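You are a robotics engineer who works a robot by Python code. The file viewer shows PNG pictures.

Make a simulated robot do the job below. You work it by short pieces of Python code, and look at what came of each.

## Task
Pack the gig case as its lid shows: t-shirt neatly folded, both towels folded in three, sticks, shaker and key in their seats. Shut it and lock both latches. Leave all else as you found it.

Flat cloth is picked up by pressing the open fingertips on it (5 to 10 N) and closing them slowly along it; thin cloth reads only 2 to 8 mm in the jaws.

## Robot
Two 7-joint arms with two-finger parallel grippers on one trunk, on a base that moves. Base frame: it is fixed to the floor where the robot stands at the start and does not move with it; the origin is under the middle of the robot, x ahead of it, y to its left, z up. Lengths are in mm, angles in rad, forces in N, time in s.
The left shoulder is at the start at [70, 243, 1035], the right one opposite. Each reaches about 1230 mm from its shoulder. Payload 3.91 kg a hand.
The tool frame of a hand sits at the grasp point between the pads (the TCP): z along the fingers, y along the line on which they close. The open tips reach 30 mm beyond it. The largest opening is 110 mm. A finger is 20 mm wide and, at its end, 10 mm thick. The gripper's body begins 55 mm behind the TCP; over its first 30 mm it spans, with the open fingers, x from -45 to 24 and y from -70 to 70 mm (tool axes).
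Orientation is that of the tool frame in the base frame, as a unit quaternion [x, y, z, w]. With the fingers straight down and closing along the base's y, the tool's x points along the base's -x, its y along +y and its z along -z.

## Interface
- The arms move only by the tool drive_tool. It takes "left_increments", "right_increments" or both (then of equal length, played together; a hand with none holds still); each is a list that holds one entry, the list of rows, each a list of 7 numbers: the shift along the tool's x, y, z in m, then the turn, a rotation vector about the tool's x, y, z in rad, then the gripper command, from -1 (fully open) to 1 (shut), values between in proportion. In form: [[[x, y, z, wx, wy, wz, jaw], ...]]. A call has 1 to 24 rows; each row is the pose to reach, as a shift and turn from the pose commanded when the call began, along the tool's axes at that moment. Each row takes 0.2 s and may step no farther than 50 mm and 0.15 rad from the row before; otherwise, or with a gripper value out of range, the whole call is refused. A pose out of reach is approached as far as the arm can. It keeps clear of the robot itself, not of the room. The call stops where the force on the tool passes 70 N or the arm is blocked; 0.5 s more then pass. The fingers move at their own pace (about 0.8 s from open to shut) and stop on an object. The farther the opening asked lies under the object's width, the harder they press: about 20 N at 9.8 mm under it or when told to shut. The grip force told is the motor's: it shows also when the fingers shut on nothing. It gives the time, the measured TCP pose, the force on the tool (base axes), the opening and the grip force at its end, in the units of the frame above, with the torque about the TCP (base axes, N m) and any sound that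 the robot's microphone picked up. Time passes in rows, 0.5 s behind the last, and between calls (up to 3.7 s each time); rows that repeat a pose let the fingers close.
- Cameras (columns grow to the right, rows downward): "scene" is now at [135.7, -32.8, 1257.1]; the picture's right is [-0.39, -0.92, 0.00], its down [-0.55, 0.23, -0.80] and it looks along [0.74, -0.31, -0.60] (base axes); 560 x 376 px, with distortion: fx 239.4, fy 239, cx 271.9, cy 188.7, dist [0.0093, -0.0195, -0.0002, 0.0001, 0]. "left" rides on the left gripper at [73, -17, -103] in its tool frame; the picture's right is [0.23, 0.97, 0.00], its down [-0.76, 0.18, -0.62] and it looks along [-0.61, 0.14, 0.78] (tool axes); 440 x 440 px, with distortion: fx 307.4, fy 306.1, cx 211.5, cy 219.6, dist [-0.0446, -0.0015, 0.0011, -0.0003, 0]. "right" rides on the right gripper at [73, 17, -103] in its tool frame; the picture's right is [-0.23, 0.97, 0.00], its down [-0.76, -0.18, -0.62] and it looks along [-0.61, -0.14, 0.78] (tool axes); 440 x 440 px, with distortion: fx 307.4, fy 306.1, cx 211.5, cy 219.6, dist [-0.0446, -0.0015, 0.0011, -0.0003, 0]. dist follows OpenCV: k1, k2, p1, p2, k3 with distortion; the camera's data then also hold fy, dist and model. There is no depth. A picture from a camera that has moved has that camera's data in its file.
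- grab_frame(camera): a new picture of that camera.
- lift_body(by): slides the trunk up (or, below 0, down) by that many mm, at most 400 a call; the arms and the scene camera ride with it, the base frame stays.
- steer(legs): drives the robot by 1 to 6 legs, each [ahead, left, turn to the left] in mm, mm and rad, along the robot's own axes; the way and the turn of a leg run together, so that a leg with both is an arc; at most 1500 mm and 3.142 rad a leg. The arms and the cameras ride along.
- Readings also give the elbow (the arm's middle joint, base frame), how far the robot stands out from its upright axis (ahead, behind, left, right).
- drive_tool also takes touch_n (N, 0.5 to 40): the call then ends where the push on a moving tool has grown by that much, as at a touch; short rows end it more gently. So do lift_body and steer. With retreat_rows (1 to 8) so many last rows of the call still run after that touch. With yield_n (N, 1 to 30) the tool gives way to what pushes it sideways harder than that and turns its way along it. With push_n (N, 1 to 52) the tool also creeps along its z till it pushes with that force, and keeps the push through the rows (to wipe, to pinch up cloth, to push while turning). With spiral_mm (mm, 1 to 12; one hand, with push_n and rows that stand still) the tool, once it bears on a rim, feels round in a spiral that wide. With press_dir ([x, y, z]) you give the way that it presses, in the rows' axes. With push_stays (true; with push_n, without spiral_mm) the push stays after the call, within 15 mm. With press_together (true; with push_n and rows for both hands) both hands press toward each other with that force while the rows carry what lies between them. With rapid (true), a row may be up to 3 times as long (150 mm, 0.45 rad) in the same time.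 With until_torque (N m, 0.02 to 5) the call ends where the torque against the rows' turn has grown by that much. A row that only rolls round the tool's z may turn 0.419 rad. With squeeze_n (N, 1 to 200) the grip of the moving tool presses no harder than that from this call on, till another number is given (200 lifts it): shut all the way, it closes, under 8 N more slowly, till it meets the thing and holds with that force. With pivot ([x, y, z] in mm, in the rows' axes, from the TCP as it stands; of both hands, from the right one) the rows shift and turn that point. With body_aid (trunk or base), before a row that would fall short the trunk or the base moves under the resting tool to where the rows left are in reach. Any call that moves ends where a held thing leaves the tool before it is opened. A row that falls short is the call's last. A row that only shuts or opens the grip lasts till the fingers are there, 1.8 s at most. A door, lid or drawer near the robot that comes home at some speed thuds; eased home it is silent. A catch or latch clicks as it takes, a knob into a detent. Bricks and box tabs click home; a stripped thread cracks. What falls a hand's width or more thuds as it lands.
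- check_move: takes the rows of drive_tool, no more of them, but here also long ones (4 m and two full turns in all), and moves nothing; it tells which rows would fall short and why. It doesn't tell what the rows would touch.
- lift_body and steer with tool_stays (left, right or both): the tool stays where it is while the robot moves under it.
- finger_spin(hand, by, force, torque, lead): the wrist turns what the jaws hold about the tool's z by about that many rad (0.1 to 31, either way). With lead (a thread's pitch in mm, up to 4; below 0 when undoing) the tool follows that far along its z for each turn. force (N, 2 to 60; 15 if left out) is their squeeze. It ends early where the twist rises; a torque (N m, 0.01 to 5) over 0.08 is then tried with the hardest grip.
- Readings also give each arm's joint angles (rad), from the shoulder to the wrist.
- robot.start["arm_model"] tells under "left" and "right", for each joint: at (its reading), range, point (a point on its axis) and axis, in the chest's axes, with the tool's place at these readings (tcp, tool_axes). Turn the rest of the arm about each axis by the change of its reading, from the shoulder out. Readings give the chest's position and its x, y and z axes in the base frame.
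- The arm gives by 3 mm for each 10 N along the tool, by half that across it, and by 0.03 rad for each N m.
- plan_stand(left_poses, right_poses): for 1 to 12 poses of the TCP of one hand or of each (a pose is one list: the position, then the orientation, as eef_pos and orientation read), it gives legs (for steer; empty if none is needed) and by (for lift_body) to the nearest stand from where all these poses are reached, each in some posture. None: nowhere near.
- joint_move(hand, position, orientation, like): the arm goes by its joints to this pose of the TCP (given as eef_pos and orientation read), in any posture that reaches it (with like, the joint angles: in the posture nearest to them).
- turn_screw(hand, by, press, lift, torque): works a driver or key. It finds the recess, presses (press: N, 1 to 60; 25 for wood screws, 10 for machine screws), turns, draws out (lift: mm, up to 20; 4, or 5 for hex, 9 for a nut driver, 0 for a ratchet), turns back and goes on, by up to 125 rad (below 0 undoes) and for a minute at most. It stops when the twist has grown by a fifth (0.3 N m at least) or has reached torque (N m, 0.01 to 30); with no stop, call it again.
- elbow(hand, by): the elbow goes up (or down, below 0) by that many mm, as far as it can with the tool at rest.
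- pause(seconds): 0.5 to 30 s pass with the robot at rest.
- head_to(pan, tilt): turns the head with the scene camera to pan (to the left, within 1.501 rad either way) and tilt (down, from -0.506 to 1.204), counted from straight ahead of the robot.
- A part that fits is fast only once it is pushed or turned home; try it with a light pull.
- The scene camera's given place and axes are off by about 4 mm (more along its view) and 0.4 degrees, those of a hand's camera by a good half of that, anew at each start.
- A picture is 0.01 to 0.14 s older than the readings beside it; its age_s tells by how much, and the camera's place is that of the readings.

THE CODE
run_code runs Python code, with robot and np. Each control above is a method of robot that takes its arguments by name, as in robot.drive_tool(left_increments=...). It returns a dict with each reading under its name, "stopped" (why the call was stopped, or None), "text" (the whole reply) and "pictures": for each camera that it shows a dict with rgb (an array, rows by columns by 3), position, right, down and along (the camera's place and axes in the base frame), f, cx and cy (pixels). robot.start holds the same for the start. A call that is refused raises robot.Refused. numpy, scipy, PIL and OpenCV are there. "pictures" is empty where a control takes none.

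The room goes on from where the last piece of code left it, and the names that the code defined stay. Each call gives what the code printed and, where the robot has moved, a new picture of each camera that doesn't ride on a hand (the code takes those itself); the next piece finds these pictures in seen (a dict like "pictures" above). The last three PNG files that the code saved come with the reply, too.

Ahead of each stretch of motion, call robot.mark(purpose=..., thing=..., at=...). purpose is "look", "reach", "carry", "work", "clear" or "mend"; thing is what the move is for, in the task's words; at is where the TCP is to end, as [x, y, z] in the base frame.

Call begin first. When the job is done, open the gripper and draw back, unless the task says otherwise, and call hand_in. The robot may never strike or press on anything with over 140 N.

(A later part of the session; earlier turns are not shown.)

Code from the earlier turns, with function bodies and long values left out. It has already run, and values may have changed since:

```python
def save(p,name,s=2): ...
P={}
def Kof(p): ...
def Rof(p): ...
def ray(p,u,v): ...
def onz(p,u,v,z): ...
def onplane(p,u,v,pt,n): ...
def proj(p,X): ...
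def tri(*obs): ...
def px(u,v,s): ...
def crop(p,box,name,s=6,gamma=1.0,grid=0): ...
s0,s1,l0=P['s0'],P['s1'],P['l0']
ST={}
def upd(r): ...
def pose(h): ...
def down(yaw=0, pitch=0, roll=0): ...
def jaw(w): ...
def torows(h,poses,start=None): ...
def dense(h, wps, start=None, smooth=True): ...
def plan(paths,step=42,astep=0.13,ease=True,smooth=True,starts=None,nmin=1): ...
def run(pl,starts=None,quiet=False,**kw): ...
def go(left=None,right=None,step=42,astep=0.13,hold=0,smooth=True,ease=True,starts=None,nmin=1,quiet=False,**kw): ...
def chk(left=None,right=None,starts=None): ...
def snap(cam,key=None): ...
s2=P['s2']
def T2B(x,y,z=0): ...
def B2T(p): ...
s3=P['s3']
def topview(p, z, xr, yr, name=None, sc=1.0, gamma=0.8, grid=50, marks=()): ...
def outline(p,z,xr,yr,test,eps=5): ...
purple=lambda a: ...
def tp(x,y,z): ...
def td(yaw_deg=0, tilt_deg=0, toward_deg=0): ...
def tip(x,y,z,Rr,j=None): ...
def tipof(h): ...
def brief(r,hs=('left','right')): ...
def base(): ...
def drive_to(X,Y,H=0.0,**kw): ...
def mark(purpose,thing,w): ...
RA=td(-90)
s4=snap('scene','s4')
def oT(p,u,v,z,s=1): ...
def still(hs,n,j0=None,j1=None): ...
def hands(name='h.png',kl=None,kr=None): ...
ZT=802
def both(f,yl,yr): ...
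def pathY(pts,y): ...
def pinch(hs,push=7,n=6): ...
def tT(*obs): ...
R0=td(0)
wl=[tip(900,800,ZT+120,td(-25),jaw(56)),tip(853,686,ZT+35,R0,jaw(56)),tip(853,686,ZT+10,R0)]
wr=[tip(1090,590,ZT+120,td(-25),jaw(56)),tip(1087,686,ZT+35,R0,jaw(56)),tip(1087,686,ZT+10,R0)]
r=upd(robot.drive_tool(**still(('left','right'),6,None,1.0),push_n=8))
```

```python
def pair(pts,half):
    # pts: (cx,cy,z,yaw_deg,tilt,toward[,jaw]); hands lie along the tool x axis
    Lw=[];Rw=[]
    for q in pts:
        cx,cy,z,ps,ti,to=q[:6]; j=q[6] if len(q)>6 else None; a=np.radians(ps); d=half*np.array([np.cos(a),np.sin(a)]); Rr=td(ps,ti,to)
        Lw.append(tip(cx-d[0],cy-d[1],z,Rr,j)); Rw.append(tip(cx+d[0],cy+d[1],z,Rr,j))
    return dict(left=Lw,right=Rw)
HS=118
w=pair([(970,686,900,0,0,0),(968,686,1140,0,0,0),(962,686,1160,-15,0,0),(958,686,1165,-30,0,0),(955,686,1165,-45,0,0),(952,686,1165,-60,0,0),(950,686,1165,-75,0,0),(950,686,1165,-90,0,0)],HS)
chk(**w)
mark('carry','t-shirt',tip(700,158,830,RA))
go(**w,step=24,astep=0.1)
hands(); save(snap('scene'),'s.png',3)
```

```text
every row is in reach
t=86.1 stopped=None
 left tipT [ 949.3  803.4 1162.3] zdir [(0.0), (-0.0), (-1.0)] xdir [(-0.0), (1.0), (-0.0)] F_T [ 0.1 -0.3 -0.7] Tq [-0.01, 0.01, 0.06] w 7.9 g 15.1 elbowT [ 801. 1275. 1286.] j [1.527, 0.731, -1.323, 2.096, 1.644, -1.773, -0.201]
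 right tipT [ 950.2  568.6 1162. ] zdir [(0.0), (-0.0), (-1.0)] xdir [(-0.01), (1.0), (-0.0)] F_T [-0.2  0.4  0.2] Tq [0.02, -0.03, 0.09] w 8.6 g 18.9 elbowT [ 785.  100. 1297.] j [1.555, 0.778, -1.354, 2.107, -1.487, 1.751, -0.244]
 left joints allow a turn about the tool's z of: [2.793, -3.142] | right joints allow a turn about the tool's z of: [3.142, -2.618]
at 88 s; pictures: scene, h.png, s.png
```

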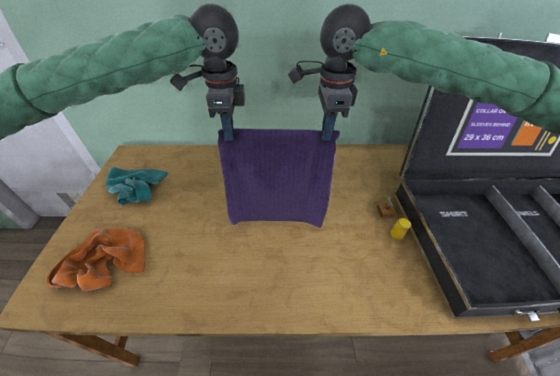

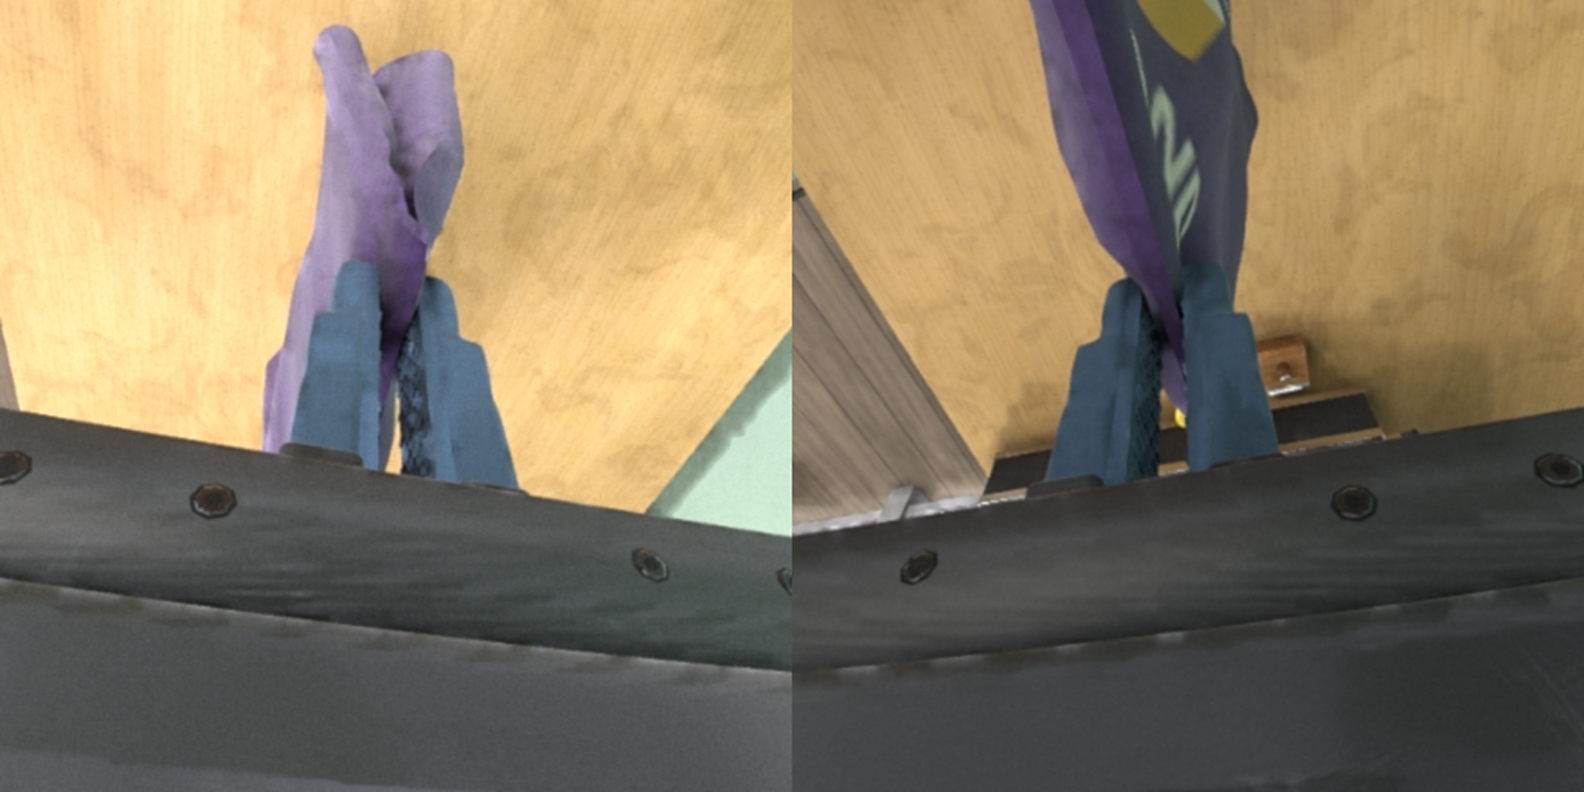

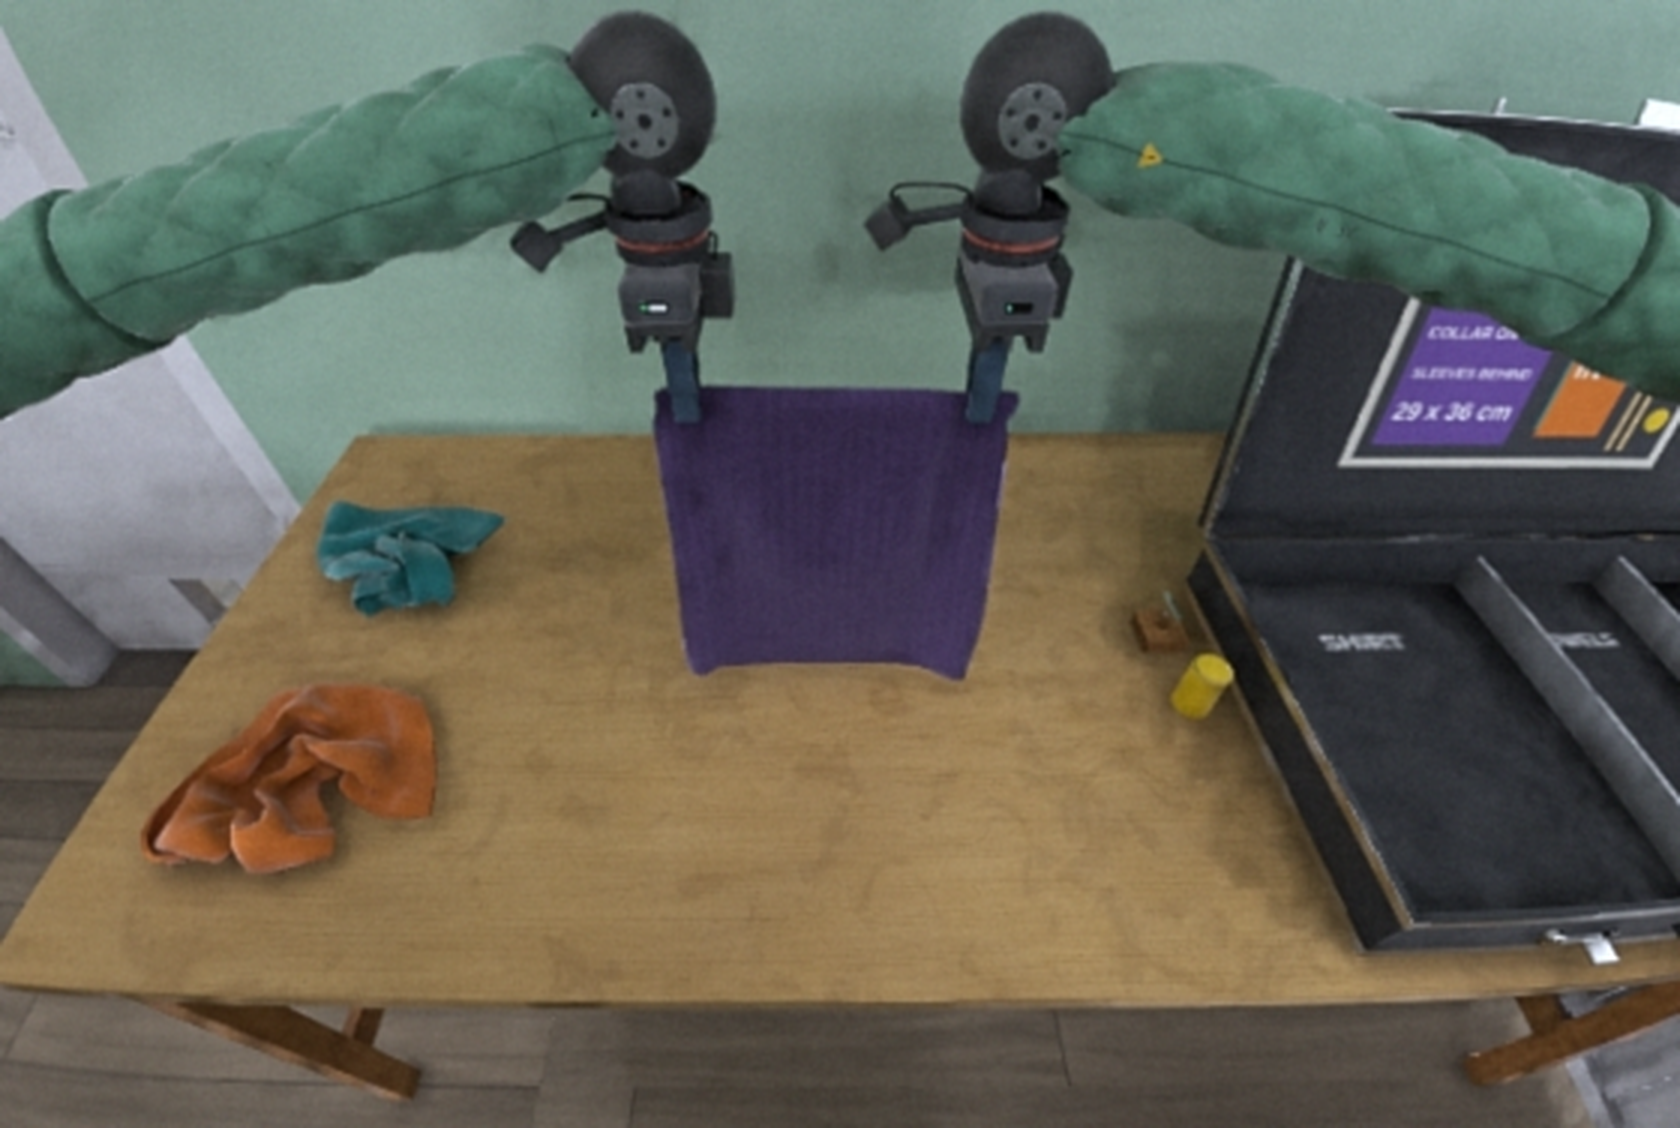

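```python
r=upd(robot.lift_body(by=105))
drive_to(190,55,0); brief(ST)
s7=snap('scene','s7'); save(s7,'s.png',3)
```

```text
base [179.8, 48.649, -0.008] chest z 1397.5 stopped None
t=95.6 stopped=None
 left tipT [ 827.9  152.8 1266.8] zdir [(-0.0), (-0.0), (-1.0)] xdir [(0.01), (1.0), (-0.0)] F_T [-0.  -0.1 -0.5] Tq [-0.03, -0.02, 0.06] w 7.9 g 15.6 elbowT [ 682.  625. 1394.] j [1.534, 0.733, -1.332, 2.098, 1.648, -1.768, -0.206]
 right tipT [ 827.1  -81.7 1266.8] zdir [(-0.0), (-0.0), (-1.0)] xdir [(0.01), (1.0), (-0.0)] F_T [-0.3 -0.3 -0.3] Tq [0.07, -0.02, 0.09] w 8.6 g 18.9 elbowT [ 658. -549. 1403.] j [1.559, 0.778, -1.358, 2.107, -1.485, 1.751, -0.237]
at 96 s; pictures: scene, s.png
```

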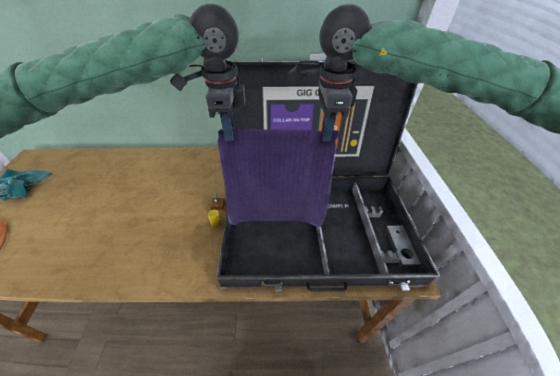

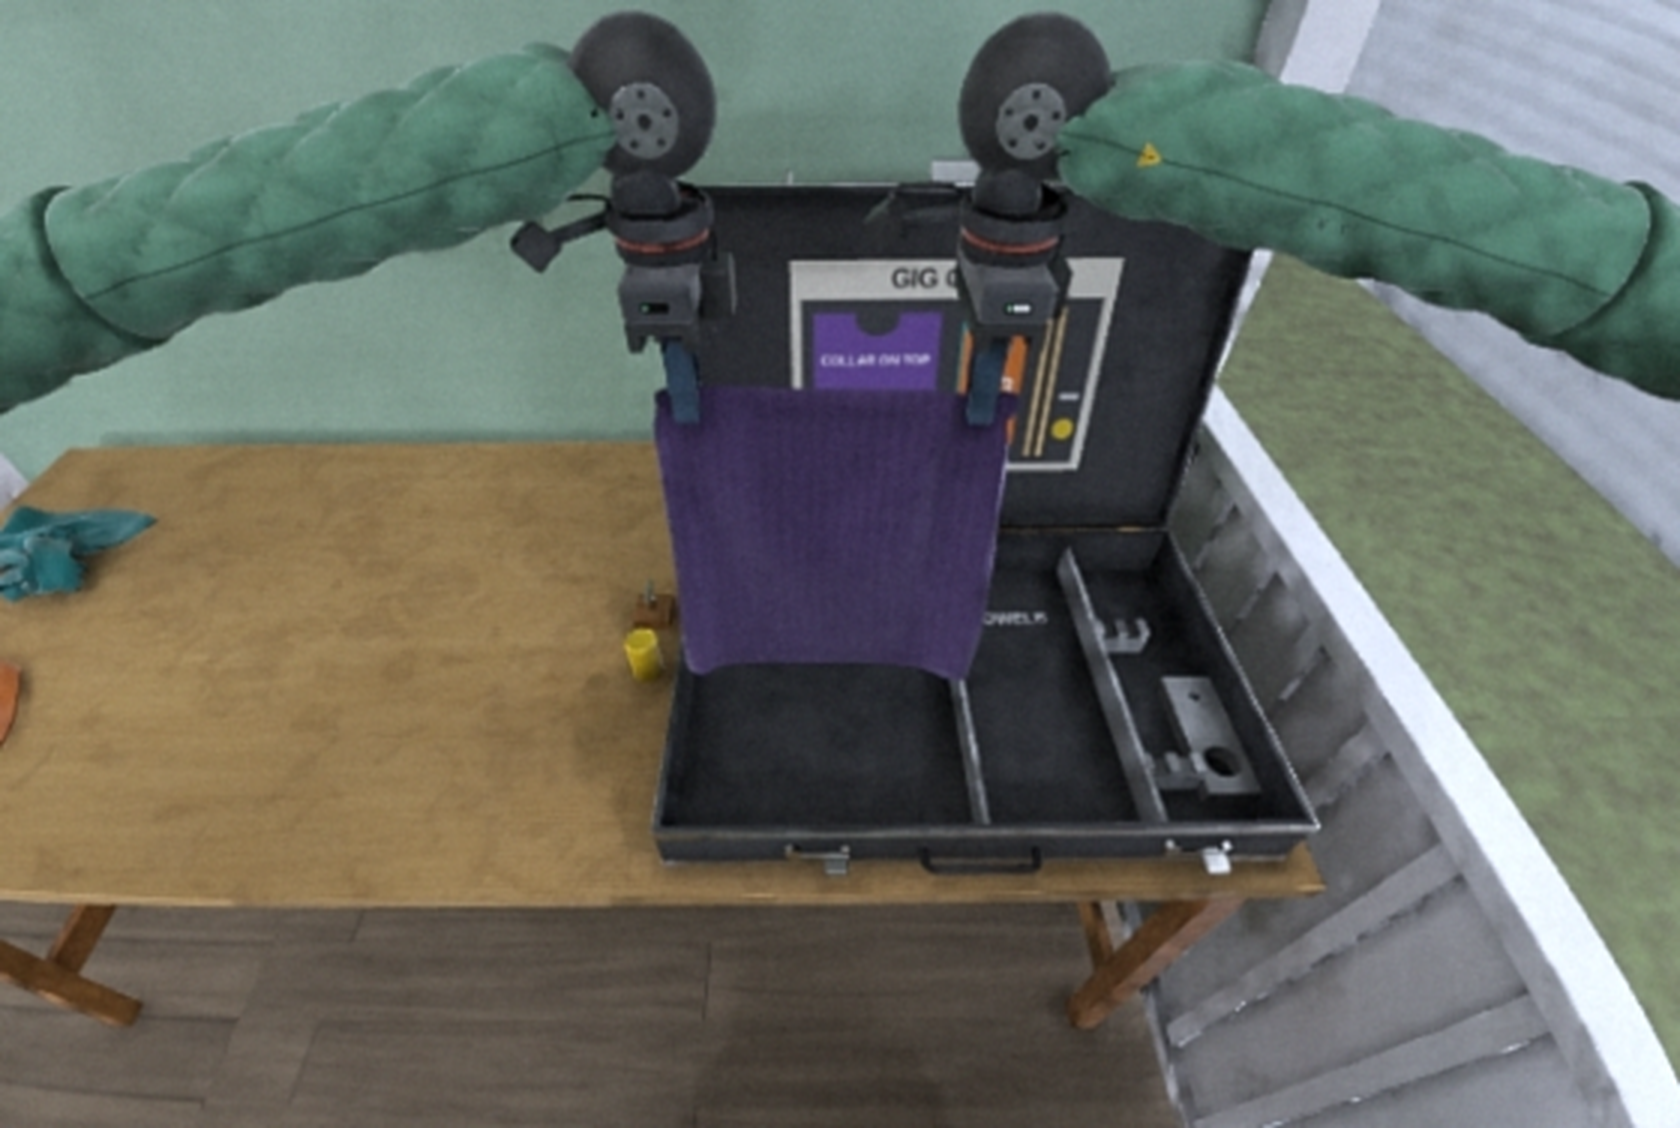

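```python
print('rim FL',oT(s7,656,828,884,3),'FR',oT(s7,1320,828,884,3),'div',oT(s7,985,820,863,3),oT(s7,958,680,863,3),'Lwall',oT(s7,682,665,884,3))
print('shirt top',B2T(onplane(s7,*px(657,400,3),tp(827,0,0),tp(1,0,0))),B2T(onplane(s7,*px(1018,400,3),tp(827,0,0),tp(1,0,0))),'bot',B2T(onplane(s7,*px(690,672,3),tp(815,0,0),tp(1,0,0))),B2T(onplane(s7,*px(966,678,3),tp(815,0,0),tp(1,0,0))))
w=pair([(980,40,1260,-90,0,0),(1036,40,1215,-90,0,0),(1030,40,1168,-90,0,0)],HS)
w2=pair([(975,40,1126,-90,3,0),(850,40,1008,-90,12,0),(750,40,897,-90,18,0),(720,40,840,-90,18,0)],HS)
chk(left=w['left']+w2['left'],right=w['right']+w2['right'])
go(**w,step=24)
hands(); save(snap('scene'),'s.png',3)
```

```text
rim FL [647.  213.1 884. ] FR [ 641.5 -473.   884. ] div [ 662.6 -132.9  863. ] [ 842.9 -129.8  863. ] Lwall [852.8 211.5 884. ]
shirt top [ 827.   174.7 1281. ] [ 827.  -116.5 1279.7] bot [815.  192.5 922.5] [ 815.  -128.9  907.4]
every row is in reach
t=99.7 stopped=None
 left tipT [1029.8  157.4 1167.9] zdir [(0.0), (-0.0), (-1.0)] xdir [(0.0), (1.0), (-0.0)] F_T [-0.2 -0.3 -0.7] Tq [-0.02, -0.02, 0.06] w 7.9 g 15.1 elbowT [ 722.  563. 1355.] j [1.464, 0.597, -1.417, 1.621, 1.475, -1.66, -0.552]
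 right tipT [1030.1  -79.1 1167.9] zdir [(0.0), (-0.0), (-1.0)] xdir [(-0.01), (1.0), (-0.0)] F_T [ 0.5  0.3 -0.2] Tq [0.02, 0.06, 0.08] w 8.6 g 19.4 elbowT [ 711. -475. 1361.] j [1.477, 0.611, -1.435, 1.621, -1.658, 1.649, -0.581]
 left joints allow a turn about the tool's z of: [2.269, -3.491] | right joints allow a turn about the tool's z of: [3.665, -2.269]
at 101 s; pictures: scene, h.png, s.png
```

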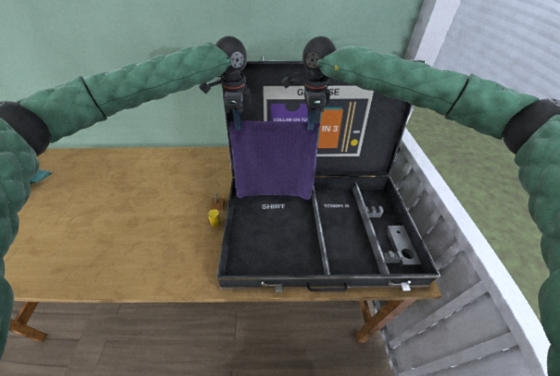

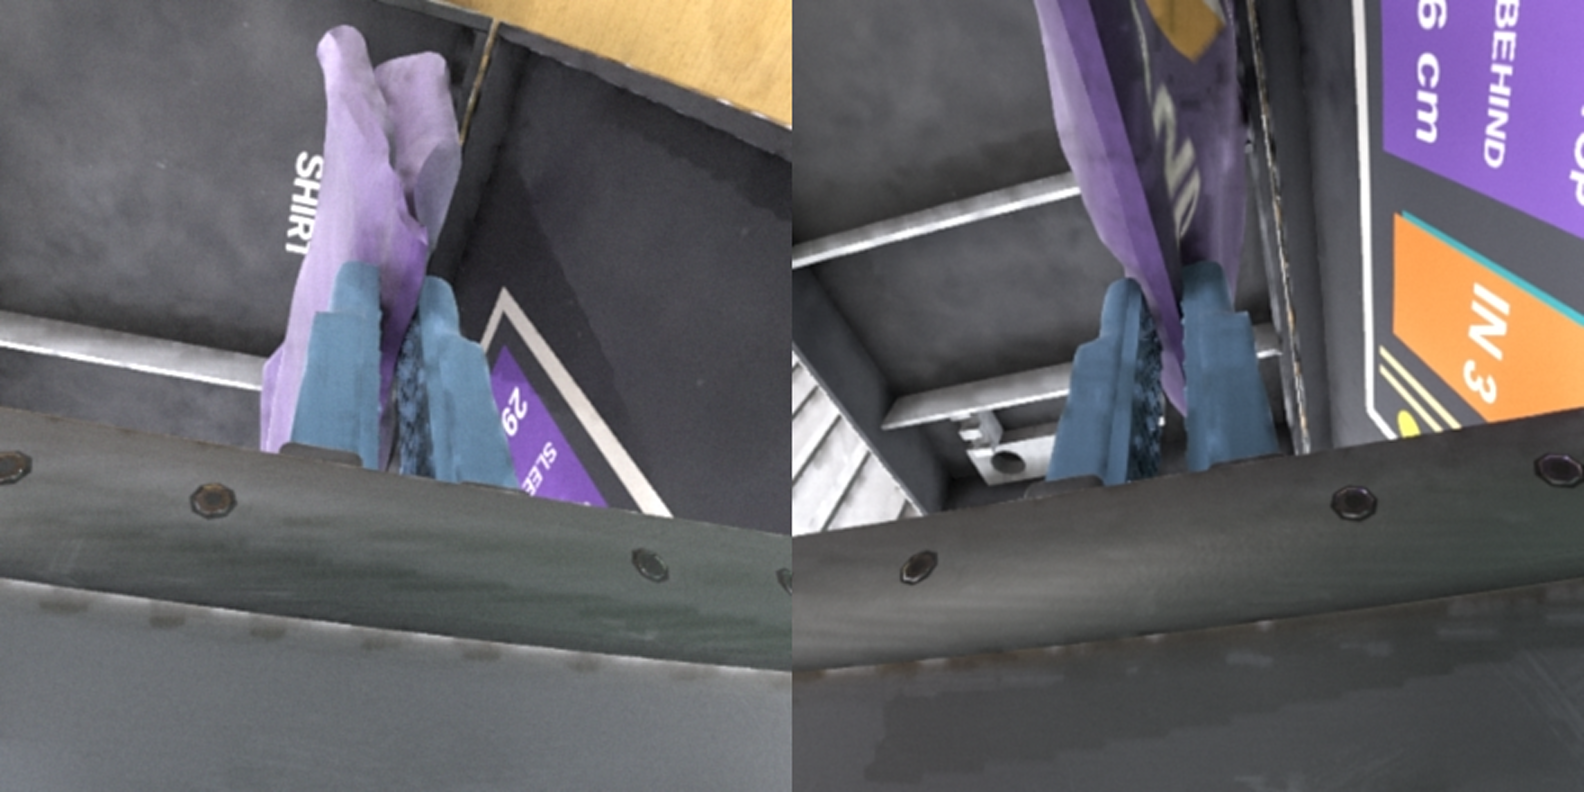

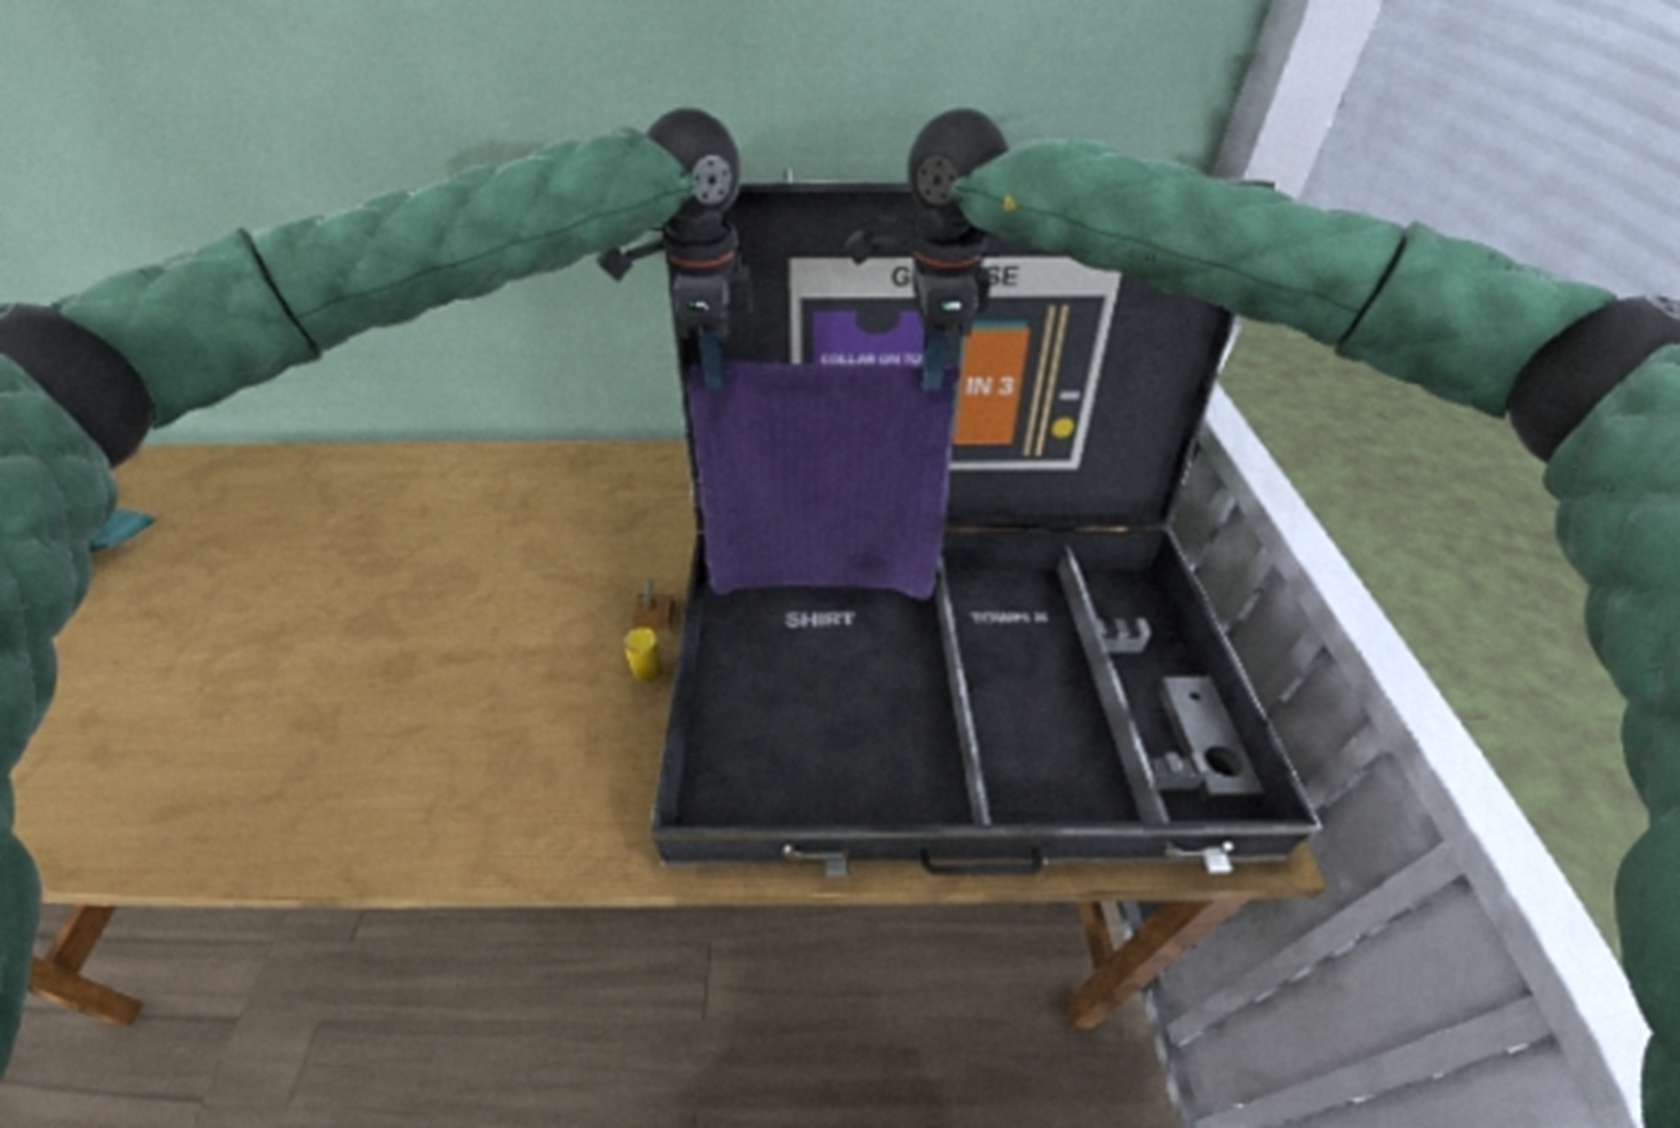

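```python
w2=pair([(978,43,1128,-90,3,0),(850,43,1008,-90,12,0),(750,43,897,-90,18,0),(720,43,841,-90,18,0)],HS)
go(**w2,step=20)
hands(); s=snap('scene'); crop(s,(170,130,450,310),'s.png',5,0.8)
```

```text
t=108.2 stopped=None
 left tipT [718.9 161.5 842. ] zdir [(0.3), (0.0), (-0.95)] xdir [(-0.0), (1.0), (0.0)] F_T [-0.  -0.2 -0.1] Tq [0.01, 0.03, 0.03] w 7.6 g 15.0 elbowT [ 596.  646. 1172.] j [0.993, 0.784, -1.73, 2.208, 0.571, -1.389, 0.021]
 right tipT [719.2 -73.6 842.1] zdir [(0.31), (0.0), (-0.95)] xdir [(-0.0), (1.0), (0.0)] F_T [0.  0.2 1.1] Tq [0.0, 0.05, 0.02] w 8.6 g 18.8 elbowT [ 589. -556. 1182.] j [1.018, 0.796, -1.759, 2.211, -2.573, 1.36, 0.017]
 left joints allow a turn about the tool's z of: [3.665, -4.363] | right joints allow a turn about the tool's z of: [3.665, -3.665]
at 108 s; pictures: scene, h.png, s.png
```

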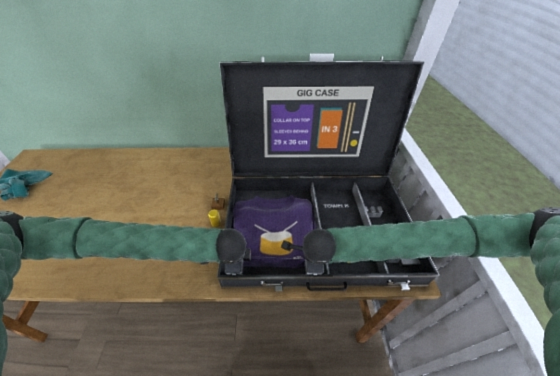

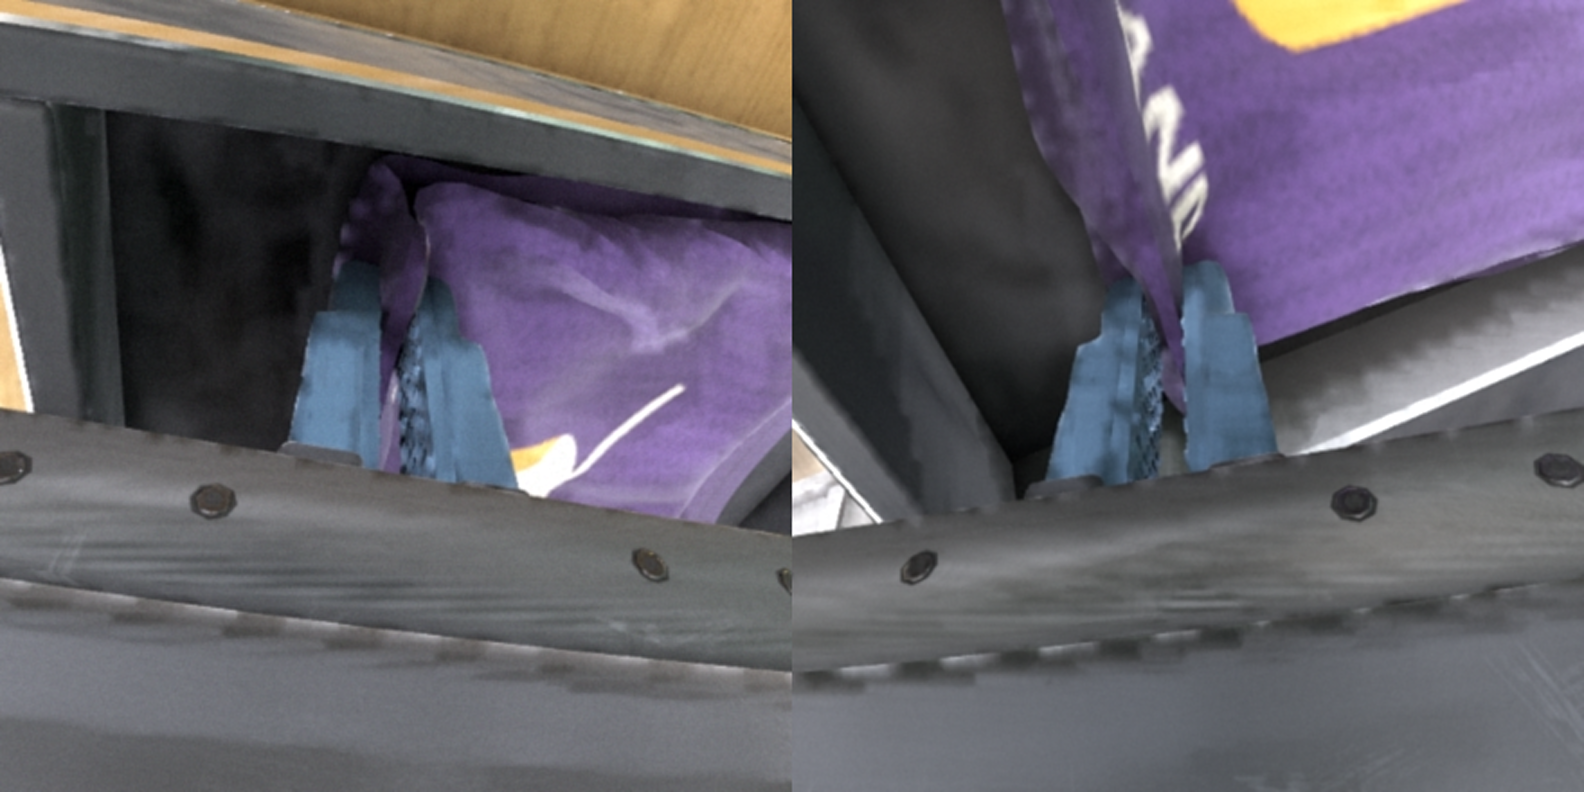

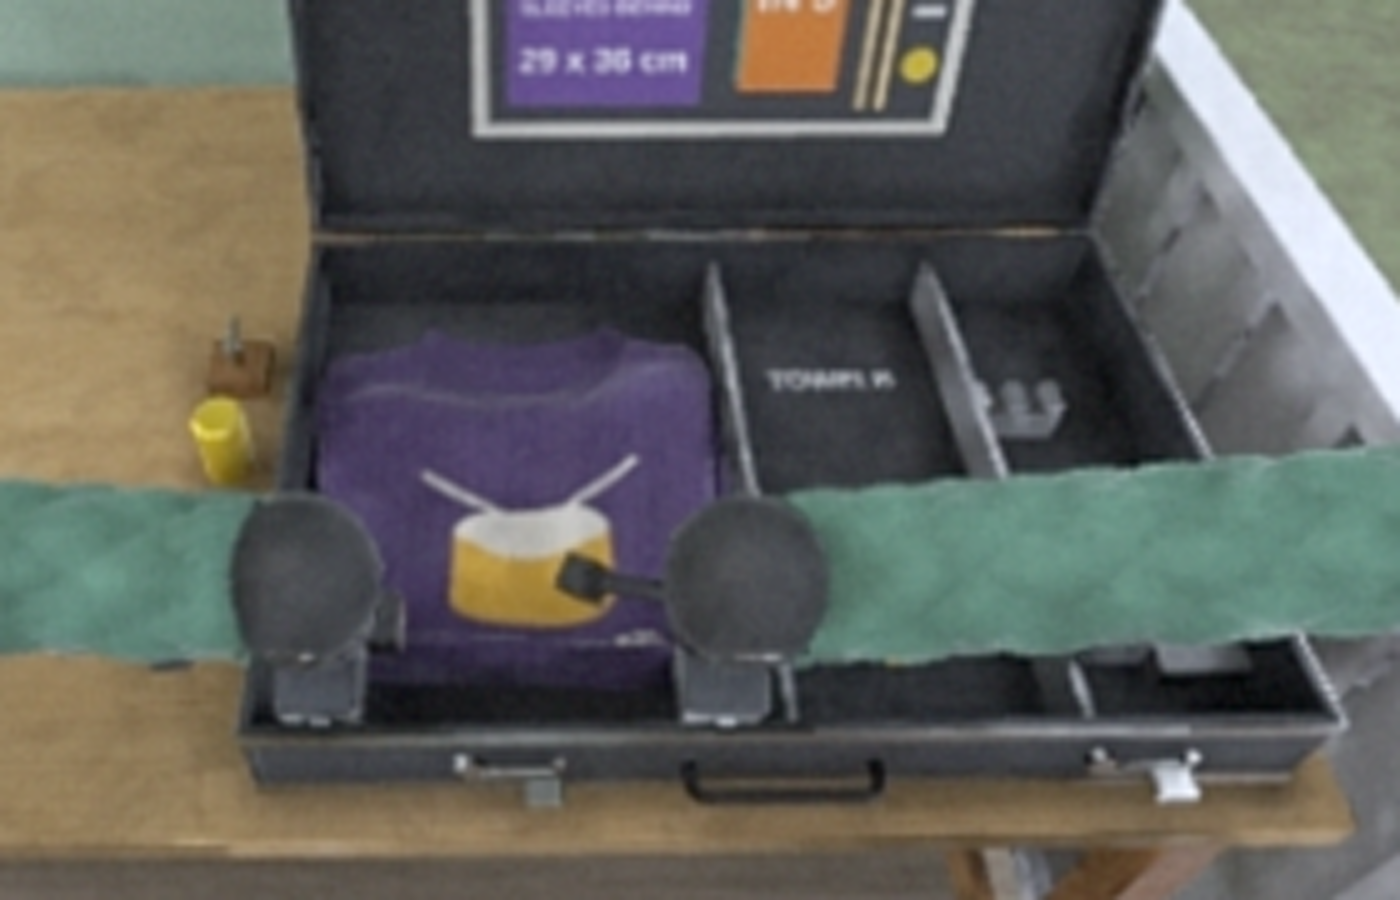

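```python
ims=[snap('scene') for _ in range(4)]
def avg(n=4,cam='scene'):
    ims=[snap(cam) for _ in range(n)]; p=dict(ims[0]); p['rgb']=np.mean([i['rgb'] for i in ims],0).round().astype(np.uint8); return p
s=avg(); topview(s,822,(620,1120),(-180,260),'a.png',2.4,0.6);
```

```text
at 108 s; pictures: a.png
```

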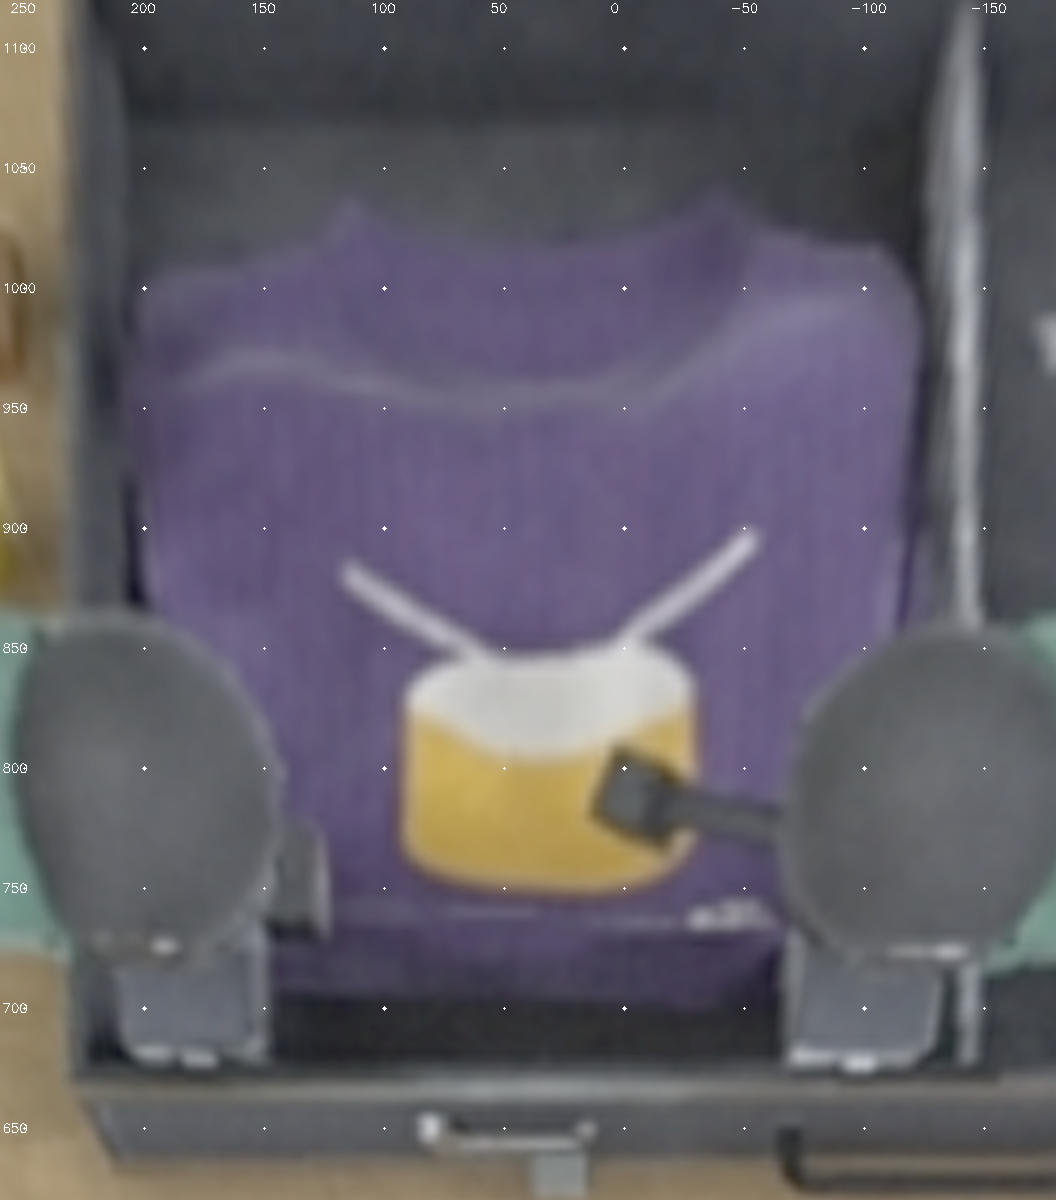

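```python
mark('clear','t-shirt',tip(720,300,1050,RA))
r=upd(robot.drive_tool(**still(('left','right'),1,None,jaw(28))))
w=pair([(706,43,875,-90,15,0,jaw(30)),(700,43,930,-90,8,0,jaw(40))],HS)
go(left=w['left']+[tip(740,290,1060,td(-80),jaw(50))],right=w['right']+[tip(760,-190,1060,td(-80),jaw(50))],step=30)
s=avg(); P['s8']=s; topview(s,825,(620,1120),(-180,260),'a.png',2.4,0.6); hands(kl='l3',kr='r3');
print(outline(s,825,(640,1100),(-140,220),lambda a:(a[...,2]>a[...,1]+12)&(a[...,0]>a[...,1]+4),3)[0].tolist())
```

```text
t=111.8 stopped=None
 left tipT [ 740.3  290.5 1060. ] zdir [(0.0), (-0.0), (-1.0)] xdir [(-0.17), (0.98), (-0.0)] F_T [-0.1  0.1 -0.2] Tq [0.0, -0.02, 0.0] w 48.6 g 0.0 elbowT [ 531.  751. 1313.] j [1.25, 1.08, -1.471, 2.311, 1.325, -1.529, -0.161]
 right tipT [ 759.9 -190.6 1059.8] zdir [(0.0), (0.0), (-1.0)] xdir [(-0.17), (0.99), (0.0)] F_T [ 0.2 -0.1  0.4] Tq [0.01, 0.02, 0.01] w 48.2 g 0.1 elbowT [ 541. -644. 1329.] j [1.326, 1.047, -1.548, 2.262, -1.794, 1.497, -0.529]
 left joints allow a turn about the tool's z of: [2.793, -3.142] | right joints allow a turn about the tool's z of: [3.491, -2.443]
[[996, 194], [989, 194], [984, 202], [965, 200], [941, 205], [937, 200], [867, 198], [846, 193], [829, 196], [801, 190], [761, 190], [740, 195], [702, 188], [695, 173], [696, 153], [682, 103], [681, 47], [685, 0], [693, -27], [699, -29], [694, -41], [699, -40], [699, -47], [705, -51], [701, -59], [706, -60], [701, -65], [706, -66], [706, -72], [701, -73], [703, -90], [715, -106], [744, -104], [766, -111], [791, -110], [869, -123], [934, -119], [974, -122], [1006, -111], [1020, -55], [1029, -44], [1030, -32], [1016, -1], [1013, 77], [1019, 82], [1018, 94], [1032, 115], [1013, 130], [1006, 158], [999, 167], [1000, 178], [992, 183]]
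at 112 s; pictures: scene, a.png, h.png
```

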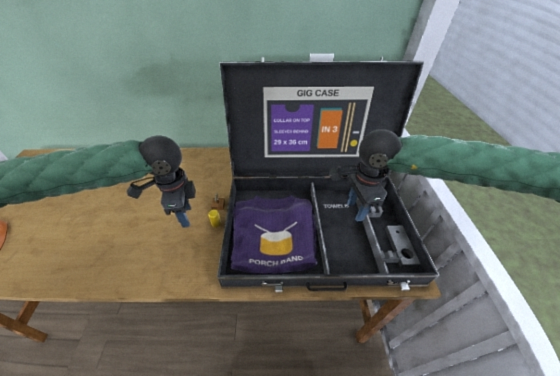

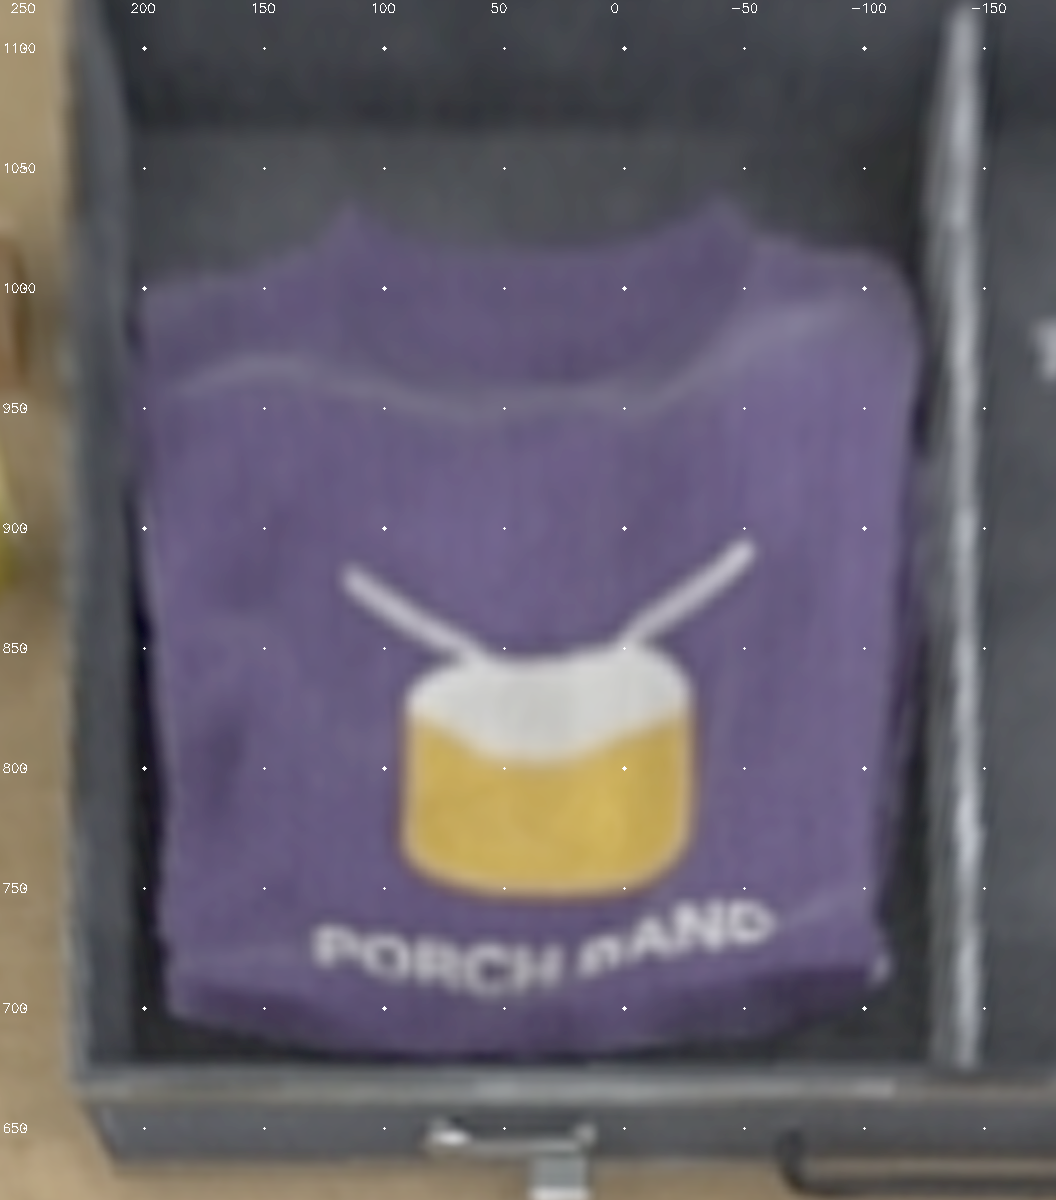

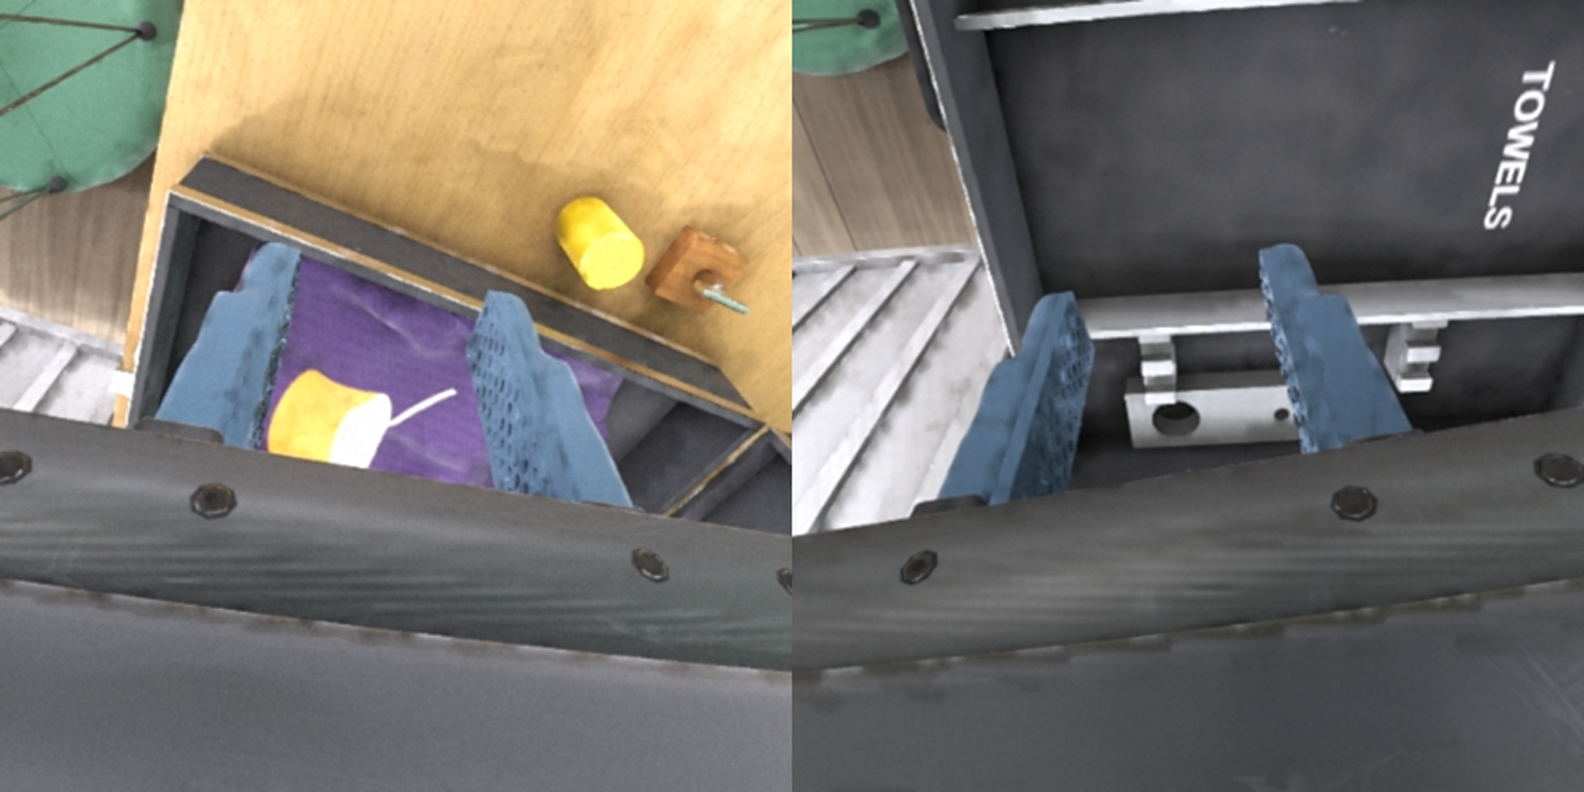

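```python
s8=P['s8']; l3=P['l3']
def uvT(p,X,Y,z): return proj(p,tp(X,Y,z))[0]
print('stick tip',tT((s8,*uvT(s8,881,115,825)),(l3,*px(455,391,1.8))))
print('drum corner',tT((s8,*uvT(s8,762,89,825)),(l3,*px(312,370,1.8))))
print('drum top-left',tT((s8,*uvT(s8,827,90,825)),(l3,*px(380,393,1.8))))
crop(s8,(220,185,330,285),'a.png',10,0.6)
crop(s4,(40,150,190,300),'b.png',8,0.8,10)
```

```text
stick tip ([883.5, 115.2, 821.7], [0.2, 0.2])
drum corner ([763.7, 89.0, 822.3], [0.2, 0.2])
drum top-left ([825.2, 90.3, 825.9], [1.1, 1.1])
at 112 s; pictures: a.png, b.png
```

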